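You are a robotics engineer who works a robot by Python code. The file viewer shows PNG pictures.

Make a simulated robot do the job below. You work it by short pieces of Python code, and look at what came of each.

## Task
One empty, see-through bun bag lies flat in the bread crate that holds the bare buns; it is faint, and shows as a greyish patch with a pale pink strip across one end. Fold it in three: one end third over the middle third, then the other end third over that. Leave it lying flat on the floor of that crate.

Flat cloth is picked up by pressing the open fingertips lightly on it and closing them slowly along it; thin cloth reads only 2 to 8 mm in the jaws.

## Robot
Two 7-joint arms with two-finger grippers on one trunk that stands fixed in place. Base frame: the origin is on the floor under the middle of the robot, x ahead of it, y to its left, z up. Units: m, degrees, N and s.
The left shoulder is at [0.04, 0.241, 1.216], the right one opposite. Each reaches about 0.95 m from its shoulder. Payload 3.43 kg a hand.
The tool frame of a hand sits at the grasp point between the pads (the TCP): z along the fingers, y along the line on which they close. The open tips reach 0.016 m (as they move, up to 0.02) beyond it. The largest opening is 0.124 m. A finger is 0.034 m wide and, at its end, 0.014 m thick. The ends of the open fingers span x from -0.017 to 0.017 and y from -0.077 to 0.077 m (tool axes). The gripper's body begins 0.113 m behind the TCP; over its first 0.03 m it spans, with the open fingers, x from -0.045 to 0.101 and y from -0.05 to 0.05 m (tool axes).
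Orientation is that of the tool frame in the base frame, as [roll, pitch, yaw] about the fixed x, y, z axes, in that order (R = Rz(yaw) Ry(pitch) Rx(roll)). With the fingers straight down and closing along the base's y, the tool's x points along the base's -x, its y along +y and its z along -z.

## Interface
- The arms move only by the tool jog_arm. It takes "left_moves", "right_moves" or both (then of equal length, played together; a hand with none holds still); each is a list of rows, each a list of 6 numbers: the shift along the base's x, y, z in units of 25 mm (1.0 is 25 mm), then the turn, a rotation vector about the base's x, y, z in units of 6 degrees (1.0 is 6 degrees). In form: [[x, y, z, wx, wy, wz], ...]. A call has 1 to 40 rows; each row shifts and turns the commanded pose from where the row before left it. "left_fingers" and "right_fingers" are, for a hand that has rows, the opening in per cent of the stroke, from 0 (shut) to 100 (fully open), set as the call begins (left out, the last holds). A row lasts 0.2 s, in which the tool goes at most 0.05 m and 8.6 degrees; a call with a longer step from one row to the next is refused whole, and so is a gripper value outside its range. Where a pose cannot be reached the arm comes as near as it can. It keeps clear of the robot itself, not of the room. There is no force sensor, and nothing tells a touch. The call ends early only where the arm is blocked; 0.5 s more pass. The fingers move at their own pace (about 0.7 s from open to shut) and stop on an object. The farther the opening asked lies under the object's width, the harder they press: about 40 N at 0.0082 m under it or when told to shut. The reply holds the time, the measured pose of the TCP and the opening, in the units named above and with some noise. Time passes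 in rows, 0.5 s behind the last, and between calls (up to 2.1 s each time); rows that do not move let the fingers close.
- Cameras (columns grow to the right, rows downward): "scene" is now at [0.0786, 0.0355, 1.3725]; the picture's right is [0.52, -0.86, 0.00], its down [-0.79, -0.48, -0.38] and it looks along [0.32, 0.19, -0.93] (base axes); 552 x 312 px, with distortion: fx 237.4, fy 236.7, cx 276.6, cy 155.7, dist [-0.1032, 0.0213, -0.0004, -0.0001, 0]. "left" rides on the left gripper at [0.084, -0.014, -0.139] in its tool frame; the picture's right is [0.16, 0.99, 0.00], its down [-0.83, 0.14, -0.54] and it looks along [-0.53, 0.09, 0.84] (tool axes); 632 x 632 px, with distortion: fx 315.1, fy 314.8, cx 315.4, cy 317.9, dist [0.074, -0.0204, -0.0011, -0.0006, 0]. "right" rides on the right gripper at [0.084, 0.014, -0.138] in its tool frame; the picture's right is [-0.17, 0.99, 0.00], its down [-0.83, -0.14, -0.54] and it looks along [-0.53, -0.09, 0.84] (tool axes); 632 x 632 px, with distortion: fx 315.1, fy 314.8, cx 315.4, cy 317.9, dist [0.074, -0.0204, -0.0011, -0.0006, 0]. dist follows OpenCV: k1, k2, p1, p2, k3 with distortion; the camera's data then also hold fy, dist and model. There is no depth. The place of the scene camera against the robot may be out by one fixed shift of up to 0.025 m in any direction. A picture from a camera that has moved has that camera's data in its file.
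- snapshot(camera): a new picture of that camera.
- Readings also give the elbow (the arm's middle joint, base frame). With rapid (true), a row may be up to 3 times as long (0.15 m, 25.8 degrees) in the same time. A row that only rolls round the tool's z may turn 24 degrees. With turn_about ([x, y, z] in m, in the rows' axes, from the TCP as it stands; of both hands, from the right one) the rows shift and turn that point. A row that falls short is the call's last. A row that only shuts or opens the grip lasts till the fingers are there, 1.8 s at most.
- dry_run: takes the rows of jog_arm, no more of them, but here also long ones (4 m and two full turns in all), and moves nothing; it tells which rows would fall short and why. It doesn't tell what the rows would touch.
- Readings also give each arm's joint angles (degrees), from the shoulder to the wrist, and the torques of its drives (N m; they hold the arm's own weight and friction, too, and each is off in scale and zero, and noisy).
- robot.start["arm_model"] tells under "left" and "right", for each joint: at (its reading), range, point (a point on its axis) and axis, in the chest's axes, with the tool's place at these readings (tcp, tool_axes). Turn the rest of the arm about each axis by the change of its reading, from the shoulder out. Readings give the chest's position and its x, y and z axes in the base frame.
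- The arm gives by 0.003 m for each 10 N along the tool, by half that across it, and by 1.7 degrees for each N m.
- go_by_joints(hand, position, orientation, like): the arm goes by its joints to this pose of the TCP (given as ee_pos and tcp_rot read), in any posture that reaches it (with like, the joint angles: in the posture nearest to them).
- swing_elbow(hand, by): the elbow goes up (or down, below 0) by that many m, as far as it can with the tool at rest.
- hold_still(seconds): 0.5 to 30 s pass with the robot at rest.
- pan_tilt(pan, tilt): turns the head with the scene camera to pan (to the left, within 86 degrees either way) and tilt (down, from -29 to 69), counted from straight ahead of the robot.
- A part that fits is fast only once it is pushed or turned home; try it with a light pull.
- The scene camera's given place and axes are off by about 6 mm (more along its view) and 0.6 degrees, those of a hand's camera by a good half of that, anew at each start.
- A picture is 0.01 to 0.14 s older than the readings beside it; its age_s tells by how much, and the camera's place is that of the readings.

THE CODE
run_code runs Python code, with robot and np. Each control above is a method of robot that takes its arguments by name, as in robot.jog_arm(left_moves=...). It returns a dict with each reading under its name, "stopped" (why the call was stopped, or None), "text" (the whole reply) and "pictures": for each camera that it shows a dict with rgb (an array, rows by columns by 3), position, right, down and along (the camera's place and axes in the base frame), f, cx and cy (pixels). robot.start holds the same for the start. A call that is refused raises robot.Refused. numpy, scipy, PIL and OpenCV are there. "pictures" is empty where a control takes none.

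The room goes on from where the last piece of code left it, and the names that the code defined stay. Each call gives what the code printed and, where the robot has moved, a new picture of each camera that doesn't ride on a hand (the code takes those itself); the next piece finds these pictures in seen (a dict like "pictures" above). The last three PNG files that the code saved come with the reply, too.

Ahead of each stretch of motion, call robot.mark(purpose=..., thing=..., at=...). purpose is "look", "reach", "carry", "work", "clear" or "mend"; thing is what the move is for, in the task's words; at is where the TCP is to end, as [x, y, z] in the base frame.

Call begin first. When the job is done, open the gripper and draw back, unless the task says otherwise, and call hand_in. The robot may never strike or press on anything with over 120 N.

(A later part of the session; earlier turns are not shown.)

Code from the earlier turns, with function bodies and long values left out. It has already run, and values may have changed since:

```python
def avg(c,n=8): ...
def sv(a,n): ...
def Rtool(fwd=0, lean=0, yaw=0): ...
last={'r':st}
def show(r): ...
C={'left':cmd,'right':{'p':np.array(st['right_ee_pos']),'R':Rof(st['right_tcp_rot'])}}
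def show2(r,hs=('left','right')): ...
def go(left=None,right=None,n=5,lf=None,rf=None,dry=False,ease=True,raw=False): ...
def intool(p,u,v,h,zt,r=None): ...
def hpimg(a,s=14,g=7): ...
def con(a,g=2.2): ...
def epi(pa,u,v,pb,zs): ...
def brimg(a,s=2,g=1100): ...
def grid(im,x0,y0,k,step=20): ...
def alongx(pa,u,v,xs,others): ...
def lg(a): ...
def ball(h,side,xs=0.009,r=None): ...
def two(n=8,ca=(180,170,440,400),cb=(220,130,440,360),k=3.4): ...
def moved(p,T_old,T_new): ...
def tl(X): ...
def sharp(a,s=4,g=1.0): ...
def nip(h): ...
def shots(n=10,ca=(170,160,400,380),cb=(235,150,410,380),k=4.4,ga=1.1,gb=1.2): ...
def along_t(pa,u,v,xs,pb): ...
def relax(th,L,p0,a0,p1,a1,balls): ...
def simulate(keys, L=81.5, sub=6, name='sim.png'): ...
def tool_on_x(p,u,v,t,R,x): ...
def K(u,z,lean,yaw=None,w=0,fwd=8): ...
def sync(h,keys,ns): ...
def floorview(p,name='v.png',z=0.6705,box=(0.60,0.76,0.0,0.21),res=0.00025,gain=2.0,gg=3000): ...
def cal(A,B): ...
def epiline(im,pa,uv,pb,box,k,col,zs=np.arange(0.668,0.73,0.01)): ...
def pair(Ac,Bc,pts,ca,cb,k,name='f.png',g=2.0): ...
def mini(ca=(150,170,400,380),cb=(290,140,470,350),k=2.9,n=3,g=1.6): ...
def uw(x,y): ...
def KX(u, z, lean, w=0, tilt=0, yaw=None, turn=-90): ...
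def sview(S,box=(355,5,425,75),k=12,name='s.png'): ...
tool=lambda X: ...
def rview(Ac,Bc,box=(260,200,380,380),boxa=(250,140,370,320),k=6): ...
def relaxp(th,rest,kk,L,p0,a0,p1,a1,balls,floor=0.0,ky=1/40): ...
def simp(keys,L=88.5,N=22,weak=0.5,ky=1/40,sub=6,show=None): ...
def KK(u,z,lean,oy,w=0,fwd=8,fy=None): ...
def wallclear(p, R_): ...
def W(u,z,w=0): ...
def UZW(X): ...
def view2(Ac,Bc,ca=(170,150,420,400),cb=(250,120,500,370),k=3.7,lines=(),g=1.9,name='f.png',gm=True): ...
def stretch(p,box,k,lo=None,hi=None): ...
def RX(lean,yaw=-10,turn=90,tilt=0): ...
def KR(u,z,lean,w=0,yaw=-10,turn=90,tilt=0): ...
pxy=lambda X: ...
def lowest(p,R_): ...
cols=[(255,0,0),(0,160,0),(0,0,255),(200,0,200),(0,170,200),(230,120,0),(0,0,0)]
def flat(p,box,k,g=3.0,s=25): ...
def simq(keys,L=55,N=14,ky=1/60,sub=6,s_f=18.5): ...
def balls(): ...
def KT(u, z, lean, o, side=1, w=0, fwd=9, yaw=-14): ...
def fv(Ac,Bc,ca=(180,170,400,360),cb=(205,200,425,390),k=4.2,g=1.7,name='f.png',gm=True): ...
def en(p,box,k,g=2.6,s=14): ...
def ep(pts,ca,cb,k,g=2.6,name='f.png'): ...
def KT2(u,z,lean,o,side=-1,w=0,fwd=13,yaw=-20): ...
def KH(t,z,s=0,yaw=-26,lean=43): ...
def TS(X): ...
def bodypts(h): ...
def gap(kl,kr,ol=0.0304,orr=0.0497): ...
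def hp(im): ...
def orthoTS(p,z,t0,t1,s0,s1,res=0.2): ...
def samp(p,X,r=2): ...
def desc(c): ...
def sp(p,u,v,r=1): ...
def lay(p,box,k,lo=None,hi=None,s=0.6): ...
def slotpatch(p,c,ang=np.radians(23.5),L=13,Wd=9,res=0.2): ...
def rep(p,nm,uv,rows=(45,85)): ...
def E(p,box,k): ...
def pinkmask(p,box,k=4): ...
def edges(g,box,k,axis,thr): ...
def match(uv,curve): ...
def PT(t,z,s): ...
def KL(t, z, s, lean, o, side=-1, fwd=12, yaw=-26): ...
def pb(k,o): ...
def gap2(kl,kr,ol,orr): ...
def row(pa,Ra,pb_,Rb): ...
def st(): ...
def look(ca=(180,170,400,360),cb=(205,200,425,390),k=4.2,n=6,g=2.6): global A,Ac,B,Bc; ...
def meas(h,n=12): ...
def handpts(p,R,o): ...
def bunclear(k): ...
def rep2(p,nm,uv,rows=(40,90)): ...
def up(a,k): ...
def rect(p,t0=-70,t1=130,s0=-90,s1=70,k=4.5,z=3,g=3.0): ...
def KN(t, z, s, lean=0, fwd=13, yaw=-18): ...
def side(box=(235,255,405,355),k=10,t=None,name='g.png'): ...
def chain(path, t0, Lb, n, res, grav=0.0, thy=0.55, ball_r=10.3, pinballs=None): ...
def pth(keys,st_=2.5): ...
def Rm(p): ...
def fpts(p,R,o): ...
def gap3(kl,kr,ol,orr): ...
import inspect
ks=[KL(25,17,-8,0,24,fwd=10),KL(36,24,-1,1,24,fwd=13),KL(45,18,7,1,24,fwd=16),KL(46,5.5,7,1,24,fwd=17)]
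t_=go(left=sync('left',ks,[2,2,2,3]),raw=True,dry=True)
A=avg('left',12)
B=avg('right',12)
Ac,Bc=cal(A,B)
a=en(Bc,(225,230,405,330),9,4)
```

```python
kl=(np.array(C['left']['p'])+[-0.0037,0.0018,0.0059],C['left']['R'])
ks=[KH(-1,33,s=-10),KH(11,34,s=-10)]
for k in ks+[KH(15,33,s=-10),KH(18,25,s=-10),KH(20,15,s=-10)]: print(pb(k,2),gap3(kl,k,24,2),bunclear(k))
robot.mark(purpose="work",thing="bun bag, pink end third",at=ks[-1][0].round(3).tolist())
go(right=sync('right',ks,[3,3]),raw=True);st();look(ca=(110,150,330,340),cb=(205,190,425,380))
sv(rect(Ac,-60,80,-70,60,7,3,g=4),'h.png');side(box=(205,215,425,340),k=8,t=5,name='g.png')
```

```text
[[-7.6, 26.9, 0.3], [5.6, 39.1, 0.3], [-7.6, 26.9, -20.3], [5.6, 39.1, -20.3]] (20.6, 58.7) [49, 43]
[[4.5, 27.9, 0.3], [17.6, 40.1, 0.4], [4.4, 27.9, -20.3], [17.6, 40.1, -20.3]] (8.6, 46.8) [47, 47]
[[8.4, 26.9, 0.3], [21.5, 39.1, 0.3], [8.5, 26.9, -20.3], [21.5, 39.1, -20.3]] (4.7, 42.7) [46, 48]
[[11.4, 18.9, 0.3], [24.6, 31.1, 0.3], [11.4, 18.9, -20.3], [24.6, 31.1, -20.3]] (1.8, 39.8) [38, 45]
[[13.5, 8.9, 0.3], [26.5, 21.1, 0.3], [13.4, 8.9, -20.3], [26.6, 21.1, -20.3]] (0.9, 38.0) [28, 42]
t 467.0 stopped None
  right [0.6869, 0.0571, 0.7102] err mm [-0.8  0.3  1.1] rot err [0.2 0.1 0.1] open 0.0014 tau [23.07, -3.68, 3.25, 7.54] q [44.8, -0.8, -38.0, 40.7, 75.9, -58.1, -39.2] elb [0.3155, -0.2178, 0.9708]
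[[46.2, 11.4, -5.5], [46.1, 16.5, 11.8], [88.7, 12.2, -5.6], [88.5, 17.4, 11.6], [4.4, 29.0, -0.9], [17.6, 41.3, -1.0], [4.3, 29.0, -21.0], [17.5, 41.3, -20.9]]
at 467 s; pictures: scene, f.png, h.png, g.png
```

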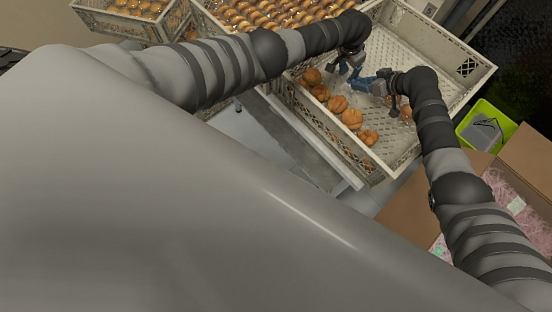

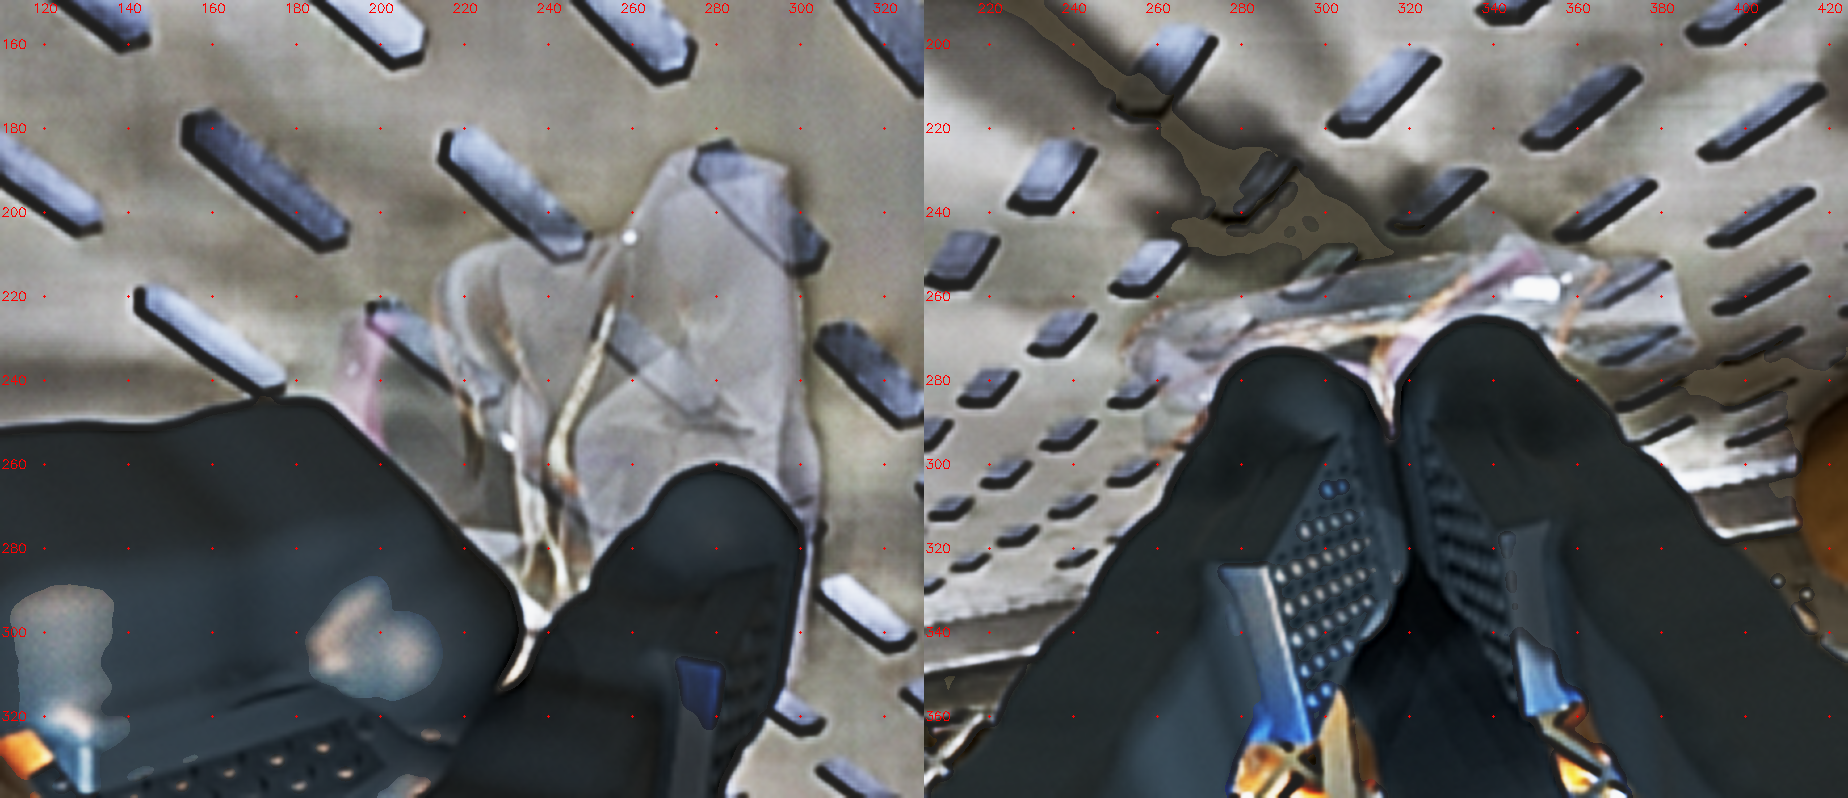

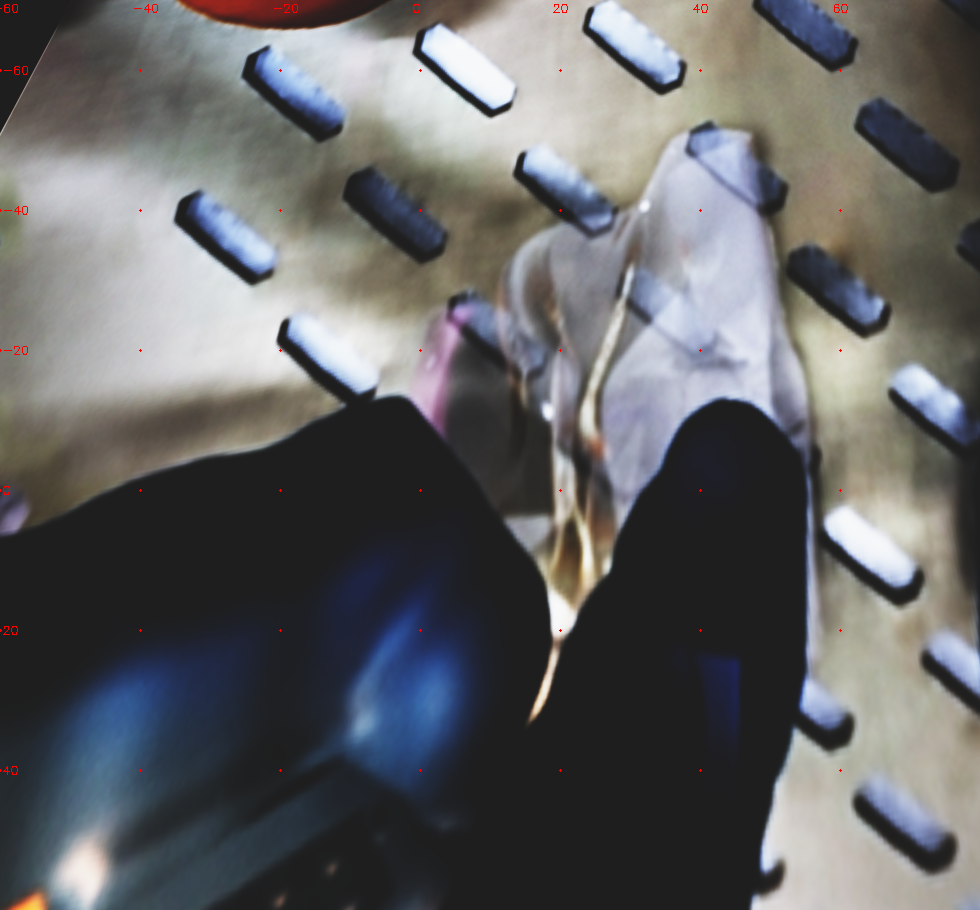

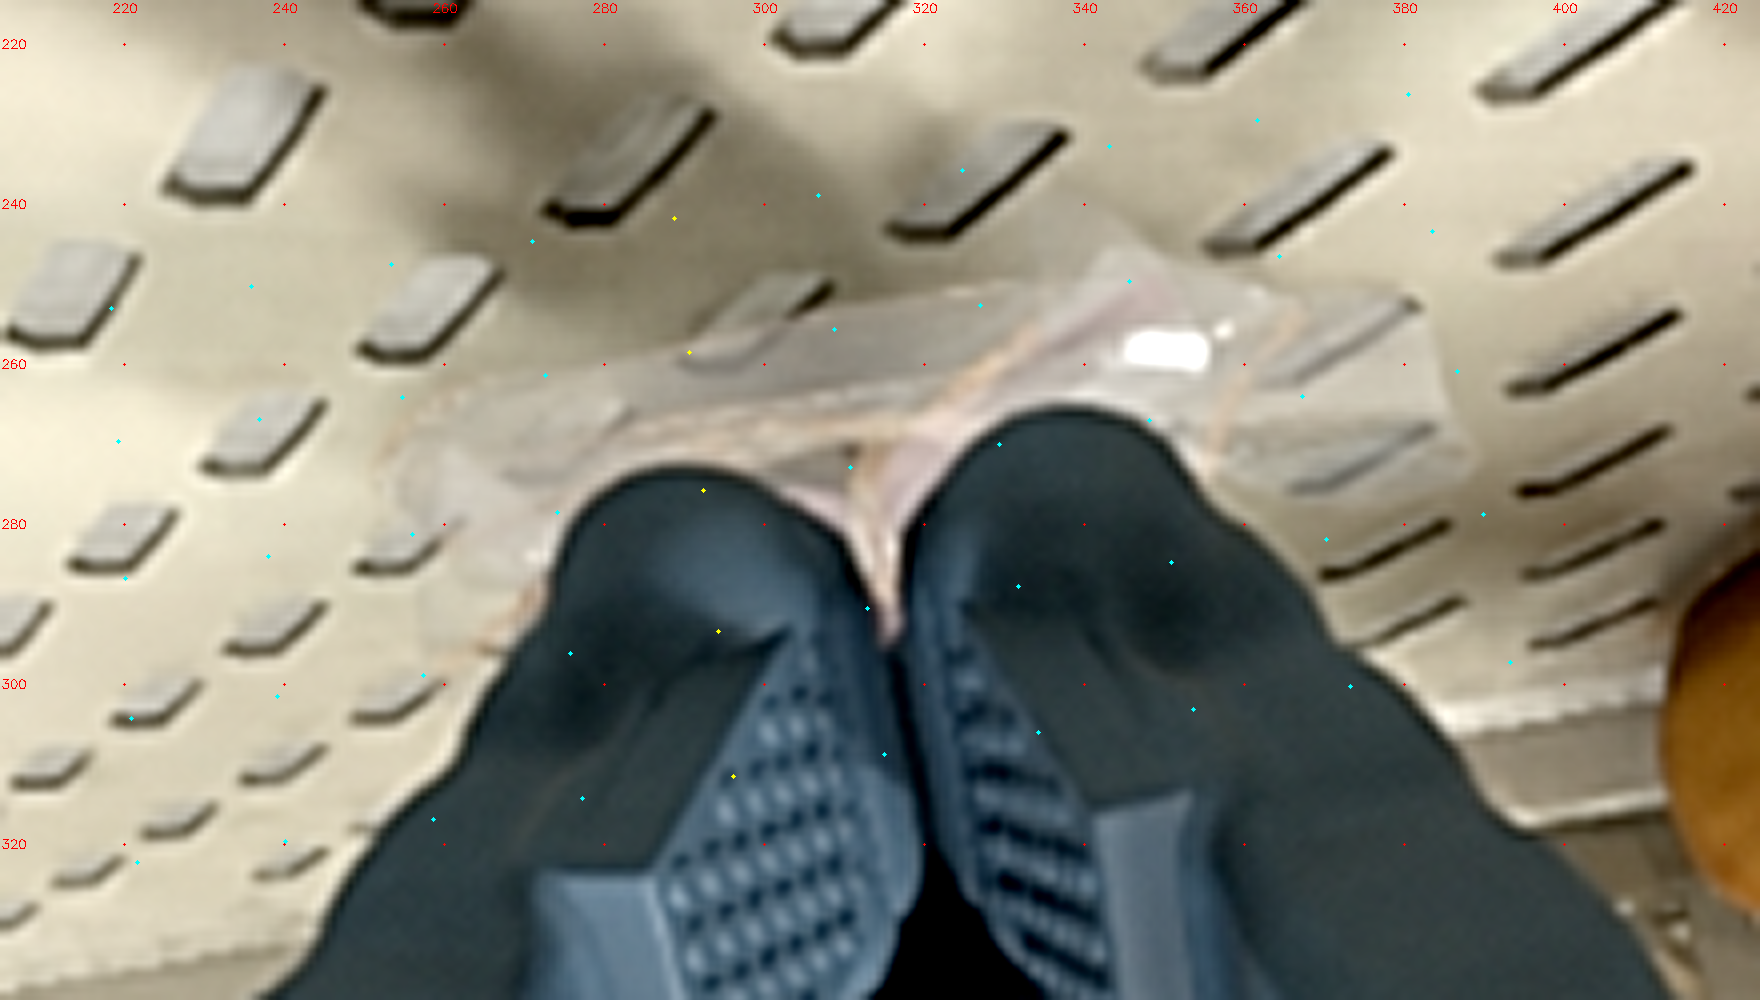

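```python
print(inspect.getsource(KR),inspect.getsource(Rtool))
for lean,o,zl in [(0,24,9.5),(0,50,9.5),(0,64,9.5),(-8,2,11.8),(-15,2,14),(-2,40,10.5)]:
    k=KL(19,zl,-9,lean,o,fwd=12);res=[]
    for th in range(35,85,3):
        # P on circle round the tangent point
        a=np.radians(th);tp=np.array([19-8*np.sin(a),zl-8*np.cos(a)]);L=46-8*a
        P=tp+L*np.array([-np.cos(a),np.sin(a)])
        g=gap3(k,KH(P[0]+6.6,P[1]+6.1,s=-10),o,2)
        if g[0]>=3.5 and g[1]>6: res=[th,P.round(1),g]
        else: break
    print(lean,o,wallclear(*k),res)
```

```text
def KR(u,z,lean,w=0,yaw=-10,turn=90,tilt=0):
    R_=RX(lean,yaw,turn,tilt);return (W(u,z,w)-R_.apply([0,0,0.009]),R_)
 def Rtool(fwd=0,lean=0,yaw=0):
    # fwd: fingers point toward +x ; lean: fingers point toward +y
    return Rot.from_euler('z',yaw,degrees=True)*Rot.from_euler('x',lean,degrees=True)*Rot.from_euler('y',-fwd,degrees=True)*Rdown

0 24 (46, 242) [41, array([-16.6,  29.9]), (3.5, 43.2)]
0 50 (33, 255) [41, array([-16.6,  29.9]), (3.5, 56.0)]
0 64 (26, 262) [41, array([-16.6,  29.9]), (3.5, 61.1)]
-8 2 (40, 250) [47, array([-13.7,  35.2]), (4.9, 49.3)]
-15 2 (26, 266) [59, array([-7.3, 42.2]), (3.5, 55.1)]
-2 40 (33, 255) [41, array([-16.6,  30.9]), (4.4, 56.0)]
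at 467 s; pictures: none, as the robot has not moved
```

```python
import io,contextlib
def ok(h,k,n=6):
    with contextlib.redirect_stdout(io.StringIO()):
        t=go(**{h:sync(h,[k],[n])},raw=True,dry=True)
    return 'every row' in t
for lean,fwd in [(-15,12),(-15,16),(-15,20),(-20,16),(-20,20),(-10,12),(-10,16)]:
    k=KL(19,9+18.6*np.sin(np.radians(-lean))-4,-9,lean,2,fwd=fwd);print('L',lean,fwd,ok('left',k),wallclear(*k))
def KH2(t,z,s=0,yaw=-26,lean=43,tilt=0): return KR(-3.5+0.978*t-0.208*s,z,lean,yaw=yaw,w=19+0.208*t+0.978*s,tilt=tilt)
for lean,tilt in [(35,0),(30,0),(25,0),(30,10),(25,10),(20,10),(20,20),(15,20),(10,25),(20,-20)]:
    print('R',lean,tilt,[ok('right',KH2(t,14,-10,lean=lean,tilt=tilt),8) for t in(-48,-20,0)],pb(KH2(-48,14,-10,lean=lean,tilt=tilt),2))
```

```text
L -15 12 False (26, 266)
L -15 16 True (28, 267)
L -15 20 True (27, 265)
L -20 16 True (15, 276)
L -20 20 True (14, 273)
L -10 12 True (36, 254)
L -10 16 True (37, 255)
R 35 0 [True, True, True] [[-55.3, 8.8, 0.3], [-40.6, 19.2, 0.3], [-55.3, 8.8, -20.3], [-40.6, 19.2, -20.3]]
R 30 0 [True, True, True] [[-55.7, 9.5, 0.3], [-40.2, 18.5, 0.3], [-55.7, 9.5, -20.3], [-40.2, 18.5, -20.3]]
R 25 0 [True, True, True] [[-56.2, 10.2, 0.3], [-39.8, 17.8, 0.3], [-56.1, 10.2, -20.3], [-39.8, 17.8, -20.3]]
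R 30 10 [True, True, True] [[-56.7, 11.0, 0.2], [-41.1, 20.0, 0.1], [-54.9, 8.0, -20.1], [-39.3, 17.0, -20.2]]
R 25 10 [True, True, True] [[-56.9, 11.8, 0.1], [-40.6, 19.4, 0.1], [-55.4, 8.6, -20.1], [-39.0, 16.2, -20.1]]
R 20 10 [True, True, True] [[-57.0, 12.6, 0.2], [-40.1, 18.8, 0.2], [-55.8, 9.2, -20.1], [-38.9, 15.4, -20.1]]
R 20 20 [True, True, True] [[-57.6, 14.2, -0.3], [-40.8, 20.4, -0.3], [-55.2, 7.6, -19.6], [-38.3, 13.8, -19.7]]
R 15 20 [True, True, True] [[-57.6, 15.1, -0.3], [-40.2, 19.7, -0.3], [-55.8, 8.3, -19.6], [-38.4, 12.9, -19.6]]
R 10 25 [True, True, True] [[-57.6, 16.7, -0.6], [-39.9, 19.8, -0.6], [-56.1, 8.2, -19.3], [-38.4, 11.3, -19.3]]
R 20 -20 [False, False, False] [[-55.3, 7.6, -0.3], [-38.3, 13.8, -0.3], [-57.6, 14.2, -19.6], [-40.8, 20.4, -19.6]]
at 470 s; pictures: scene
```

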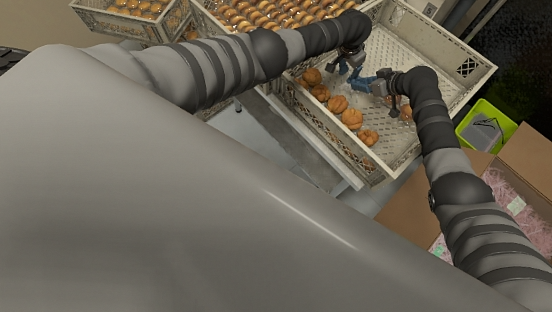

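```python
kR=[KH(-2,33,s=-10),KH(-18,25,s=-10)]
ks=[KL(46,17,7,1,24,fwd=16),KL(34,32,0,1,34,fwd=13),KL(19,27,-4,0,40,fwd=11),KL(17.5,16,-4,0,40,fwd=11),KL(17.5,5.5,-4,0,40,fwd=11)]
for k in ks: print(pb(k,40),gap3(k,KH(-17,27,s=-10),40,2),wallclear(*k))
t_=go(left=sync('left',ks,[2,2,2,2,3]),raw=True,dry=True)
robot.mark(purpose="mend",thing="bun bag, pink end third",at=kR[-1][0].round(3).tolist())
go(right=sync('right',kR,[2,3]),raw=True);st();look(ca=(110,150,330,340),cb=(205,190,425,380))
sv(rect(Ac,-60,80,-70,60,7,3,g=4),'h.png');side(box=(205,215,425,340),k=8,t=-20,name='g.png')
```

```text
[[38.0, 16.9, -1.6], [38.0, 21.8, 15.6], [96.7, 17.9, -1.6], [96.6, 22.8, 15.7]] (28.8, 75.0) (21, 266)
[[31.1, 31.9, -8.8], [31.0, 36.0, 8.7], [89.6, 33.0, -8.7], [89.6, 37.0, 8.8]] (22.2, 68.1) (29, 260)
[[19.0, 27.0, -12.8], [19.0, 30.4, 4.8], [77.6, 27.0, -12.8], [77.6, 30.4, 4.9]] (10.2, 58.1) (38, 250)
[[17.5, 16.0, -12.8], [17.5, 19.4, 4.9], [76.1, 16.0, -12.8], [76.1, 19.4, 4.9]] (8.5, 56.7) (40, 248)
[[17.5, 5.5, -12.8], [17.5, 8.9, 4.9], [76.1, 5.5, -12.8], [76.1, 8.9, 4.9]] (8.6, 56.8) (40, 248)
every row is in reach
t 473.3 stopped None
  right [0.6746, 0.0305, 0.702] err mm [-0.4 -0.2  1.9] rot err [ 0.2 -0.  -0.1] open 0.0014 tau [21.5, -1.62, 3.79, 7.84] q [41.2, 3.2, -37.7, 47.2, 76.3, -59.7, -37.9] elb [0.301, -0.2433, 0.9567]
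[[45.9, 11.4, -5.4], [45.9, 16.5, 11.9], [88.4, 12.2, -5.5], [88.4, 17.4, 11.8], [-24.9, 20.8, -0.3], [-11.8, 33.1, -0.2], [-24.9, 20.8, -20.3], [-11.8, 33.1, -20.3]]
at 474 s; pictures: scene, f.png, h.png, g.png
```

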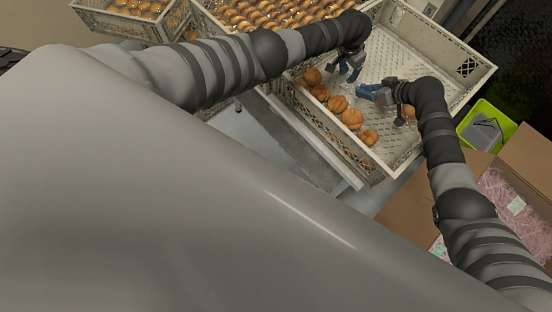

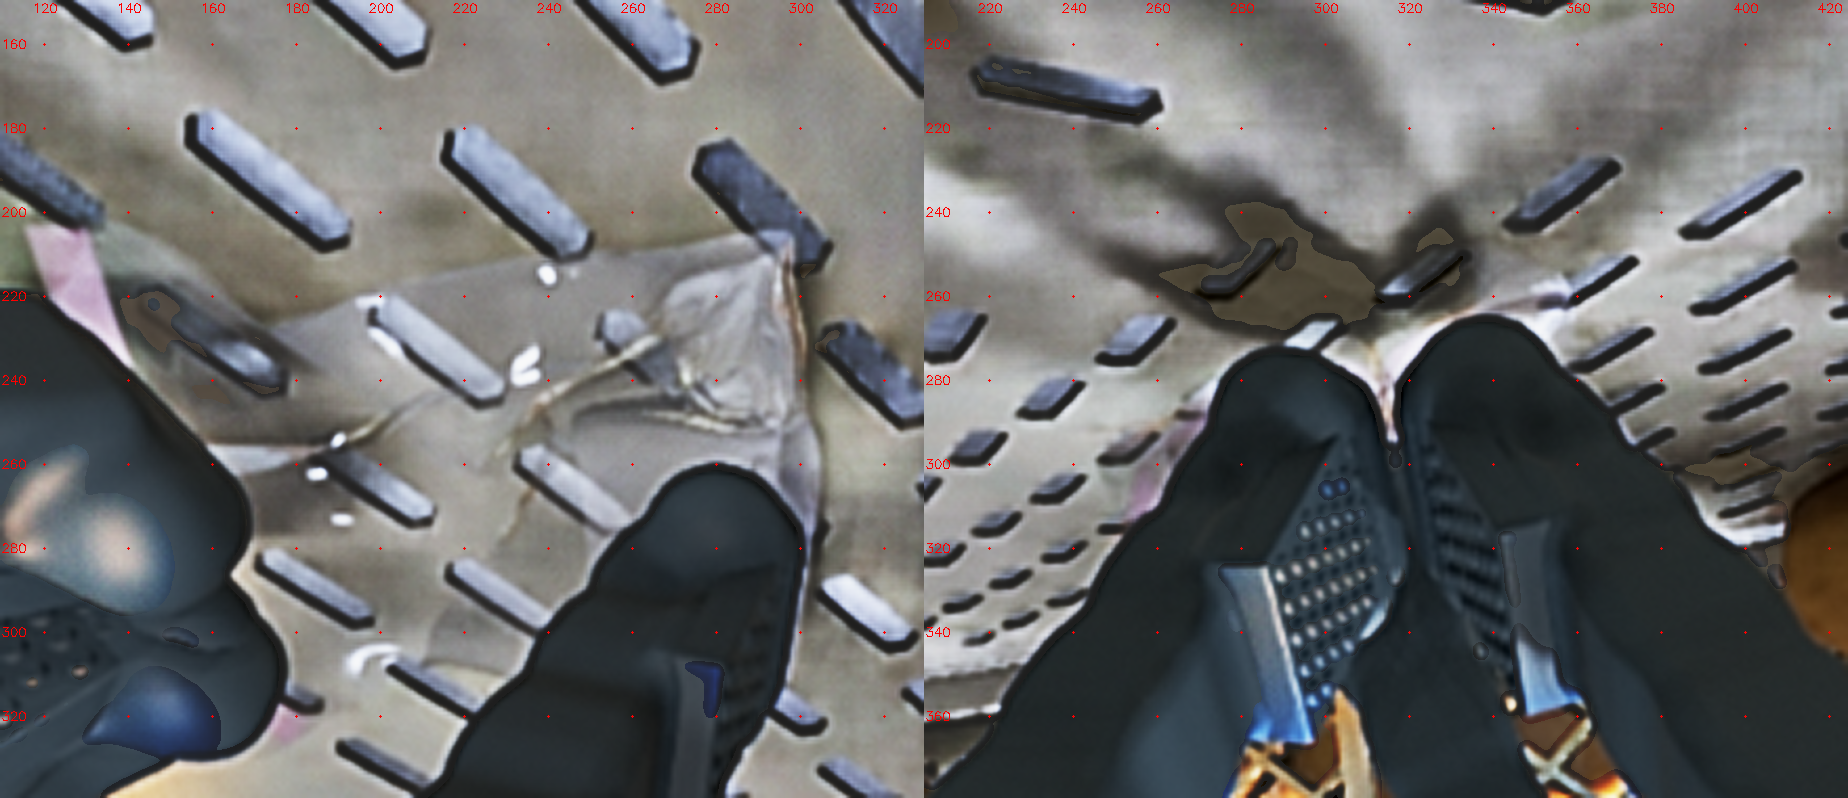

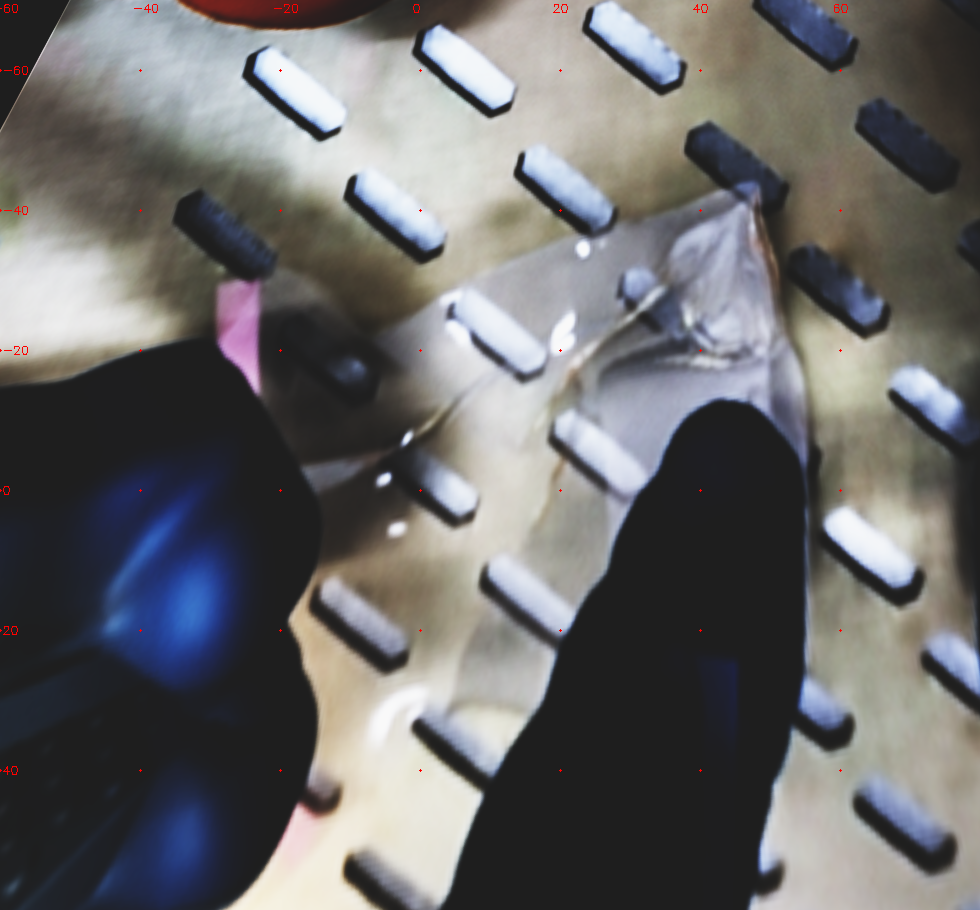

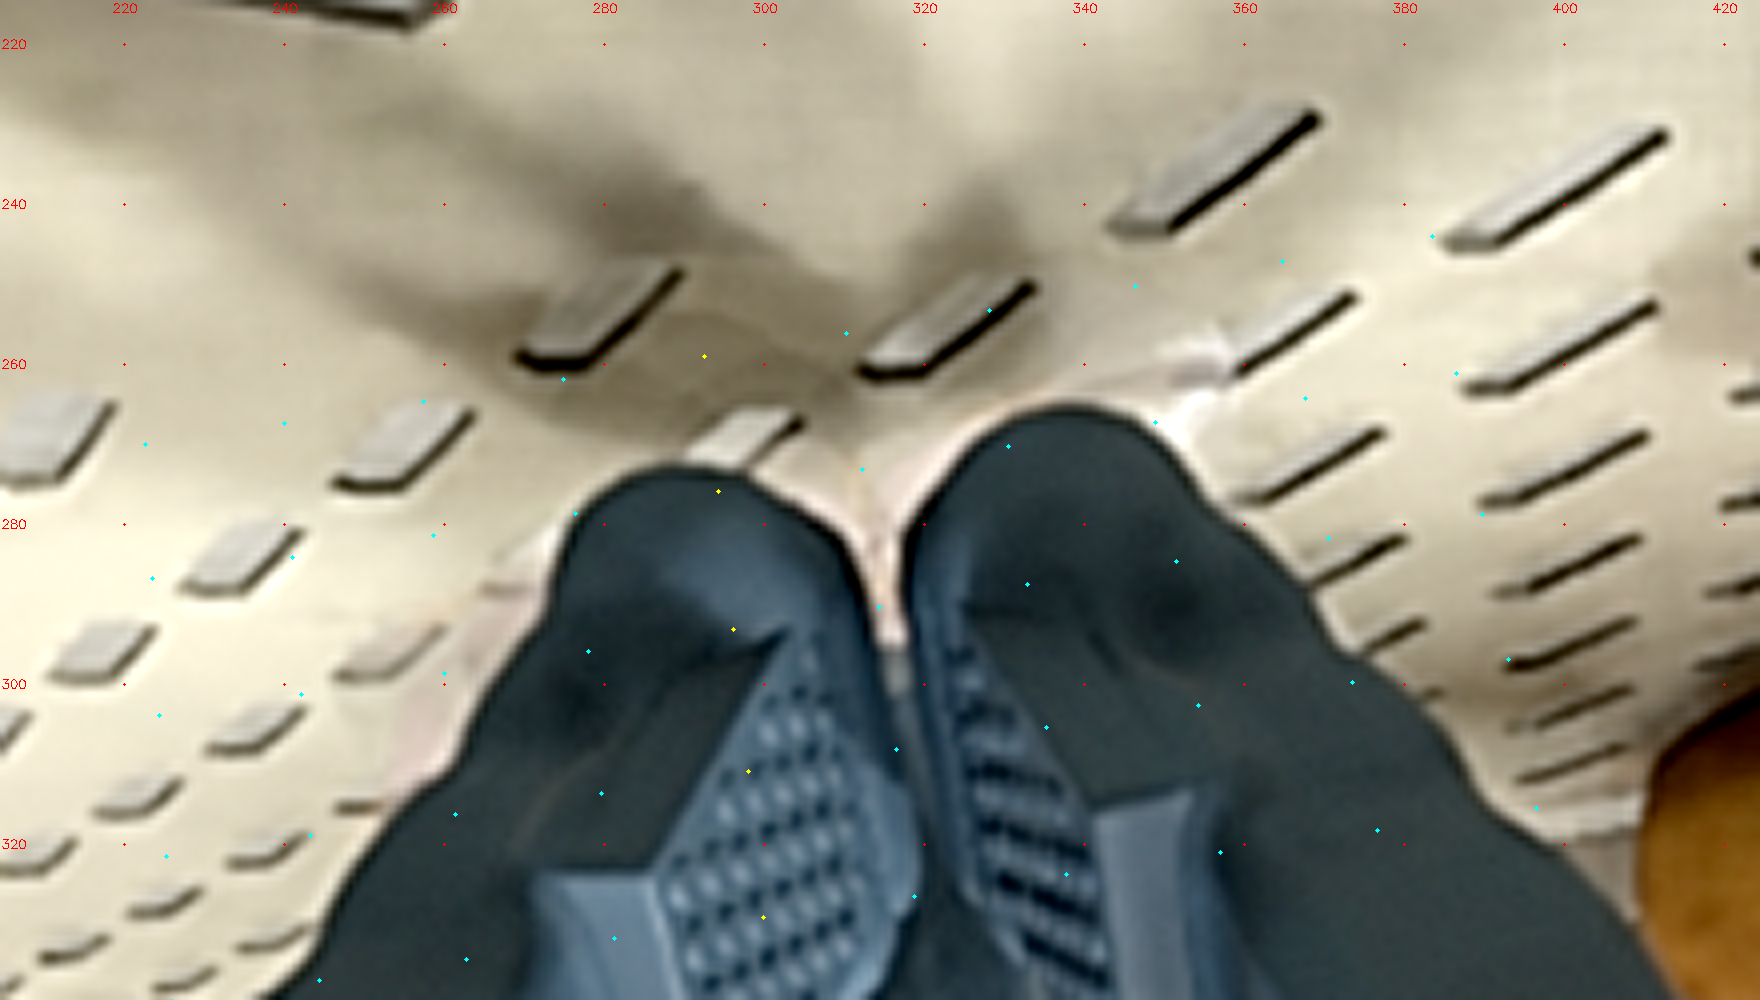

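```python
k0=KL(46,20,6,1,24,fwd=16)
robot.mark(purpose="work",thing="bun bag, middle third (hold down)",at=ks[-1][0].round(3).tolist())
go(left=sync('left',[k0],[2]),right=sync('right',[KH(-16,25,s=-10)],[2]),raw=True)
go(left=sync('left',ks[1:4],[2,2,2]),raw=True,lf=32.3);st();look(ca=(150,170,370,360),cb=(205,190,425,380))
sv(rect(Ac,-60,80,-70,60,7,3,g=4),'h.png');side(box=(205,215,425,340),k=8,t=-20,name='g.png')
```

```text
t 474.4 stopped None
  left [0.7237, 0.1096, 0.7011] err mm [-3.5  2.8  1.1] rot err [0.5 0.4 0.4] open 0.0239 tau [27.7, -0.04, 5.0, 7.83] q [55.7, 1.4, -46.0, 30.6, 58.8, -74.4, 15.5] elb [0.3585, 0.2269, 1.0247]
  right [0.676, 0.0331, 0.7005] err mm [0.1 0.6 0.4] rot err [ 0.3 -0.1 -0. ] open 0.0014 tau [22.4, -3.08, 3.19, 7.51] q [41.4, 2.9, -37.7, 46.9, 76.1, -59.6, -37.9] elb [0.2989, -0.2422, 0.9568]
t 476.2 stopped None
  left [0.7067, 0.0935, 0.6978] err mm [-3.3  0.9  2.7] rot err [0.3 0.3 0.2] open 0.0399 tau [27.82, -1.4, 3.9, 7.29] q [57.8, -2.4, -45.3, 24.7, 60.1, -78.2, 16.1] elb [0.3595, 0.2047, 1.0402]
[[16.9, 18.7, -16.2], [17.0, 22.1, 1.6], [75.4, 18.8, -16.4], [75.5, 22.2, 1.3], [-22.2, 19.3, -0.1], [-9.0, 31.6, -0.0], [-22.1, 19.3, -20.1], [-9.0, 31.6, -20.1]]
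at 476 s; pictures: scene, f.png, h.png, g.png
```

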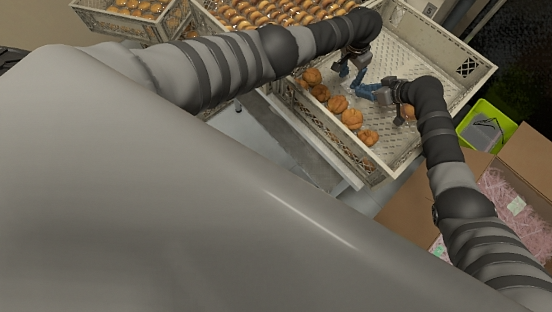

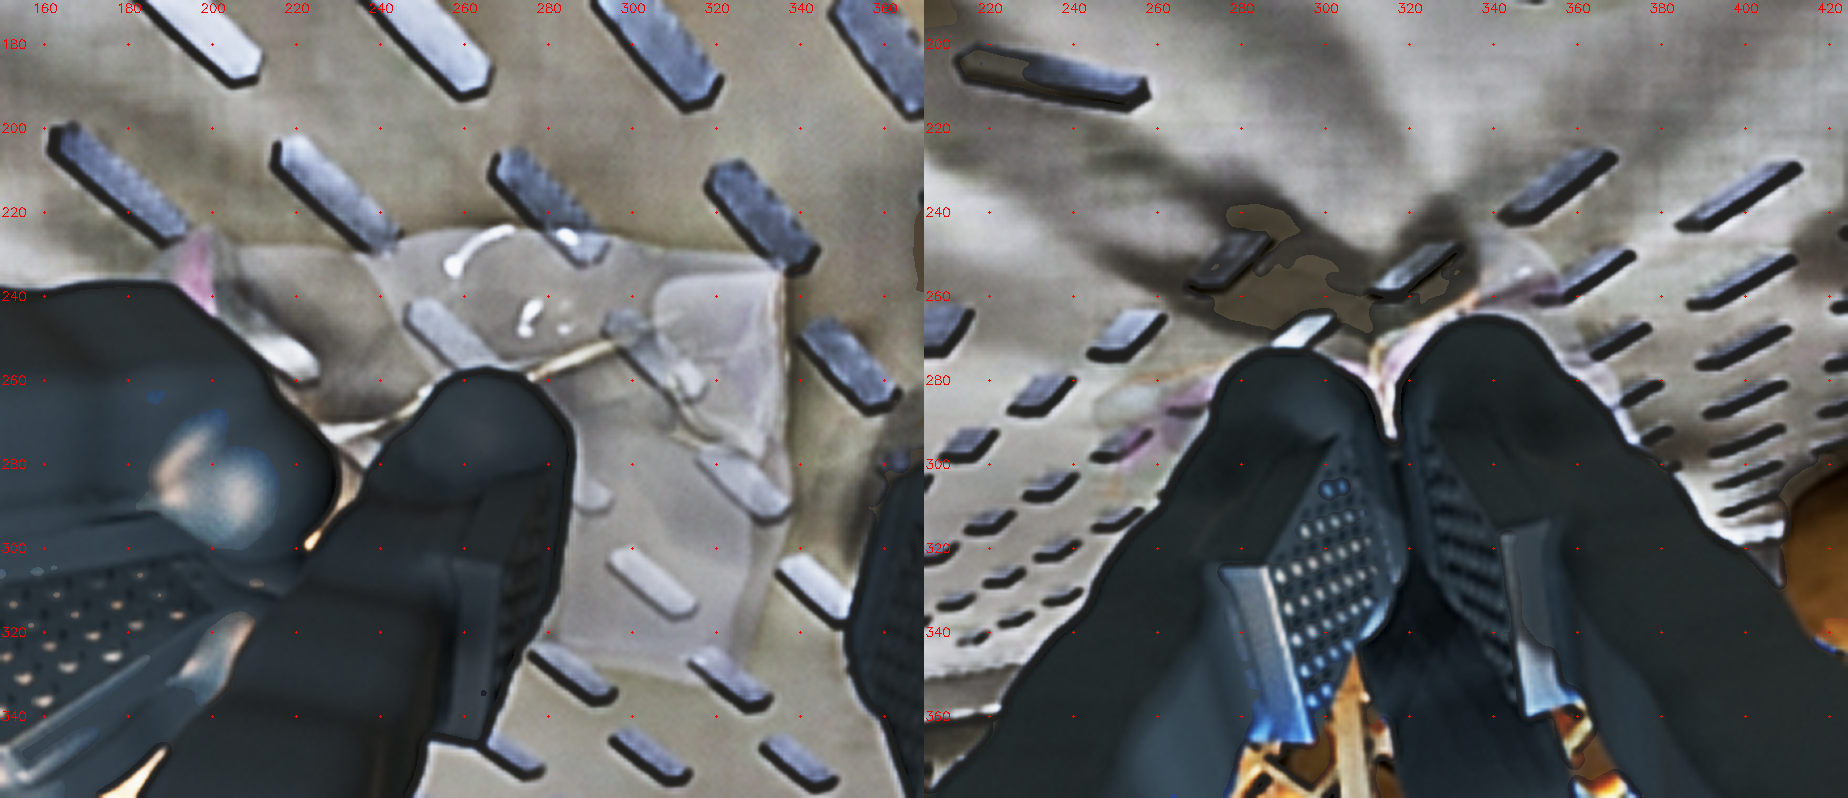

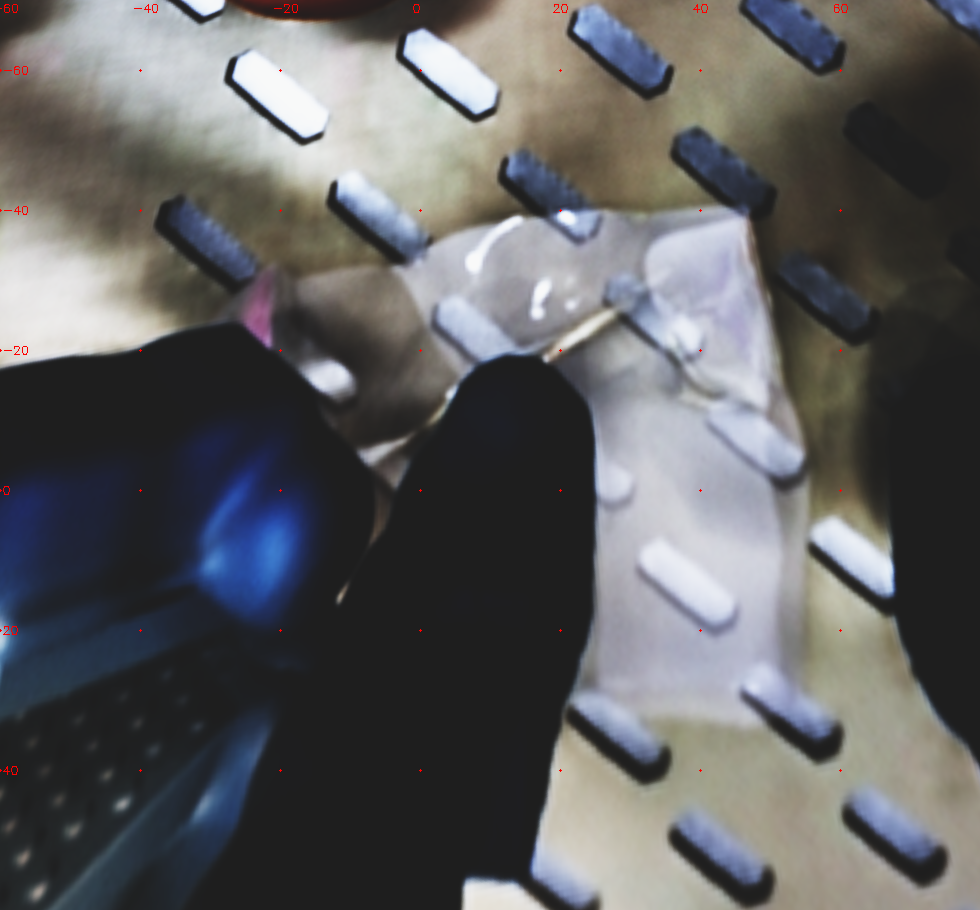

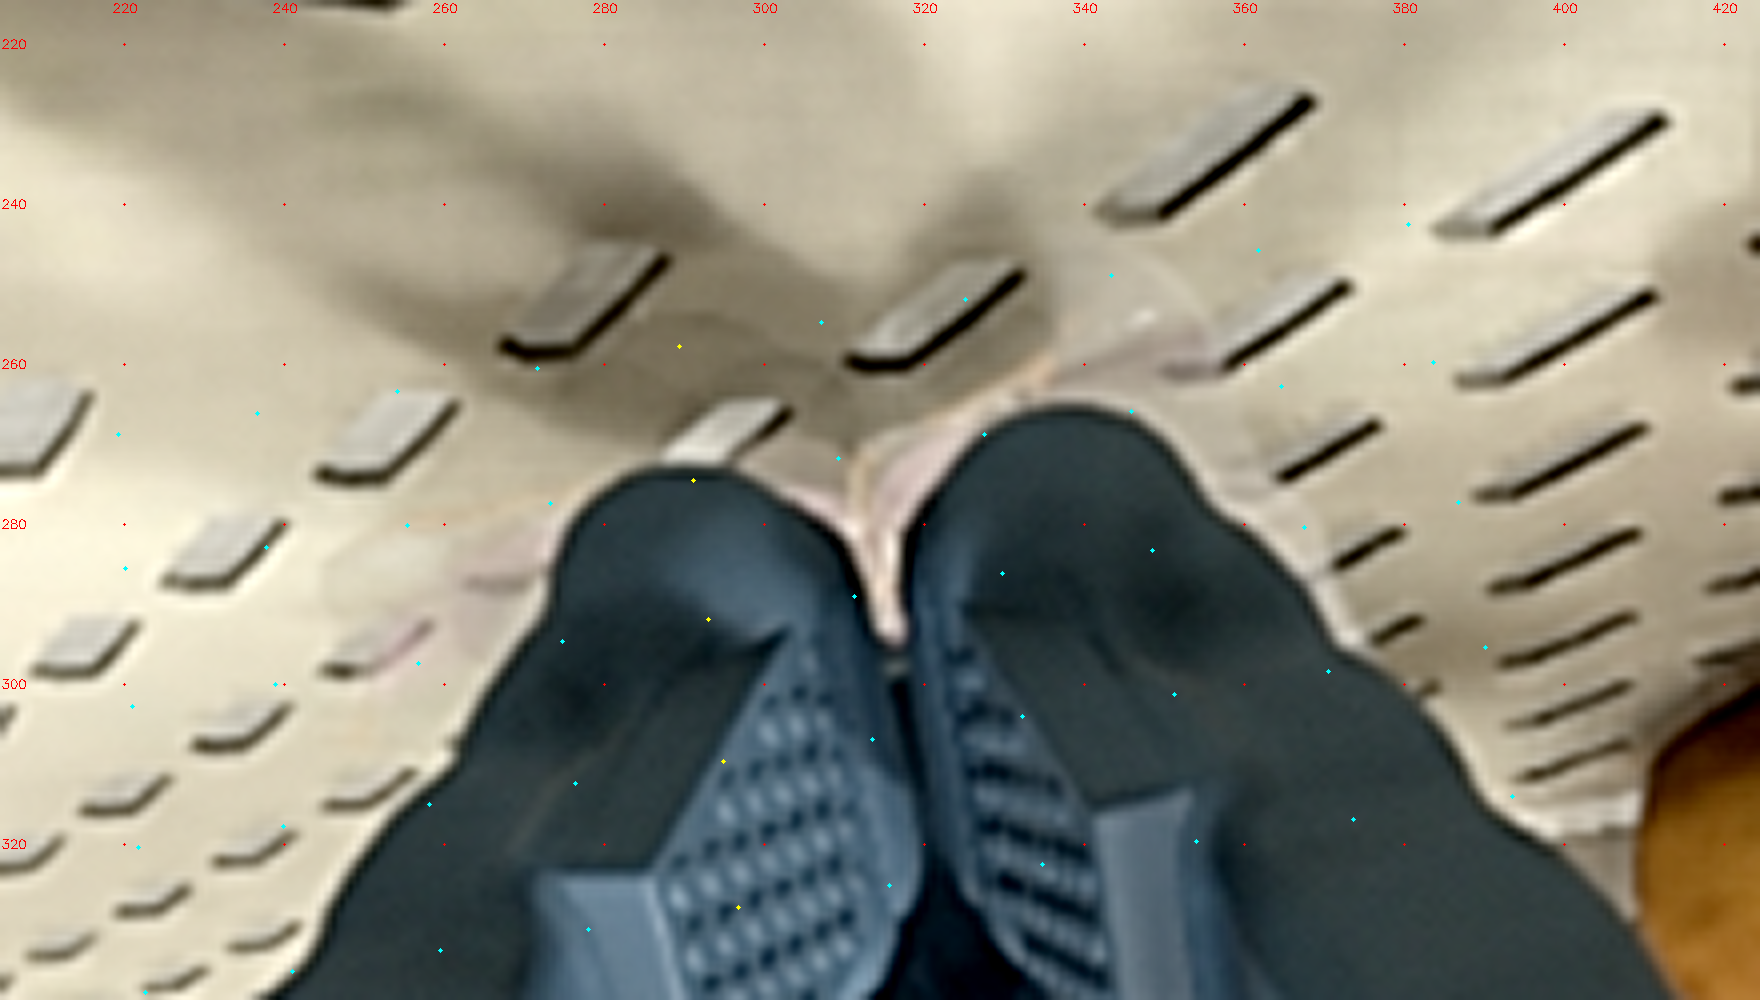

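```python
go(left=sync('left',[KL(17.5,5.5,-4,0,40,fwd=11)],[3]),raw=True)
r_=last['r']
kl=(np.array(C['left']['p'])+[-0.0025,0.0015,0.0045],C['left']['R'])
for a in [(-12,33),(-11,34),(-10,35)]: print(a,gap3(kl,KH(a[0],a[1],s=-10),40,2))
st()
k=KH(-13,33,s=-10)
robot.mark(purpose="work",thing="bun bag, pink end third",at=k[0].round(3).tolist())
go(right=sync('right',[k],[3]),raw=True);st();look(ca=(150,170,370,360),cb=(205,190,425,380))
sv(rect(Ac,-60,80,-70,60,7,3,g=4),'h.png');side(box=(205,215,425,340),k=8,t=-20,name='g.png')
```

```text
t 479.6 stopped None
  left [0.7076, 0.0944, 0.6906] err mm [-2.4  1.8  6. ] rot err [0.  0.3 0.1] open 0.0399 tau [24.39, -0.94, 3.21, 5.61] q [60.0, -5.1, -45.2, 16.3, 59.8, -73.2, 11.2] elb [0.3655, 0.1884, 1.0537]
(-12, 33) (4.2, 51.9)
(-11, 34) (3.0, 50.9)
(-10, 35) (1.9, 49.9)
[[18.1, 11.6, -15.8], [18.2, 15.0, 1.9], [76.6, 11.5, -15.9], [76.6, 14.9, 1.8], [-22.1, 19.5, -0.3], [-9.0, 31.8, -0.2], [-22.1, 19.5, -20.3], [-8.9, 31.8, -20.3]]
t 480.5 stopped None
  right [0.6772, 0.036, 0.7092] err mm [-0.   0.8  1.1] rot err [0.3 0.1 0. ] open 0.0014 tau [22.58, -3.1, 3.51, 8.05] q [41.7, 2.9, -38.0, 47.8, 75.7, -60.2, -36.4] elb [0.3009, -0.2416, 0.9584]
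[[18.0, 11.7, -15.7], [18.0, 15.0, 2.0], [76.5, 11.5, -15.8], [76.6, 14.8, 1.9], [-18.8, 27.9, -0.4], [-5.7, 40.3, -0.3], [-18.9, 28.0, -20.4], [-5.7, 40.3, -20.4]]
at 481 s; pictures: scene, f.png, h.png, g.png
```

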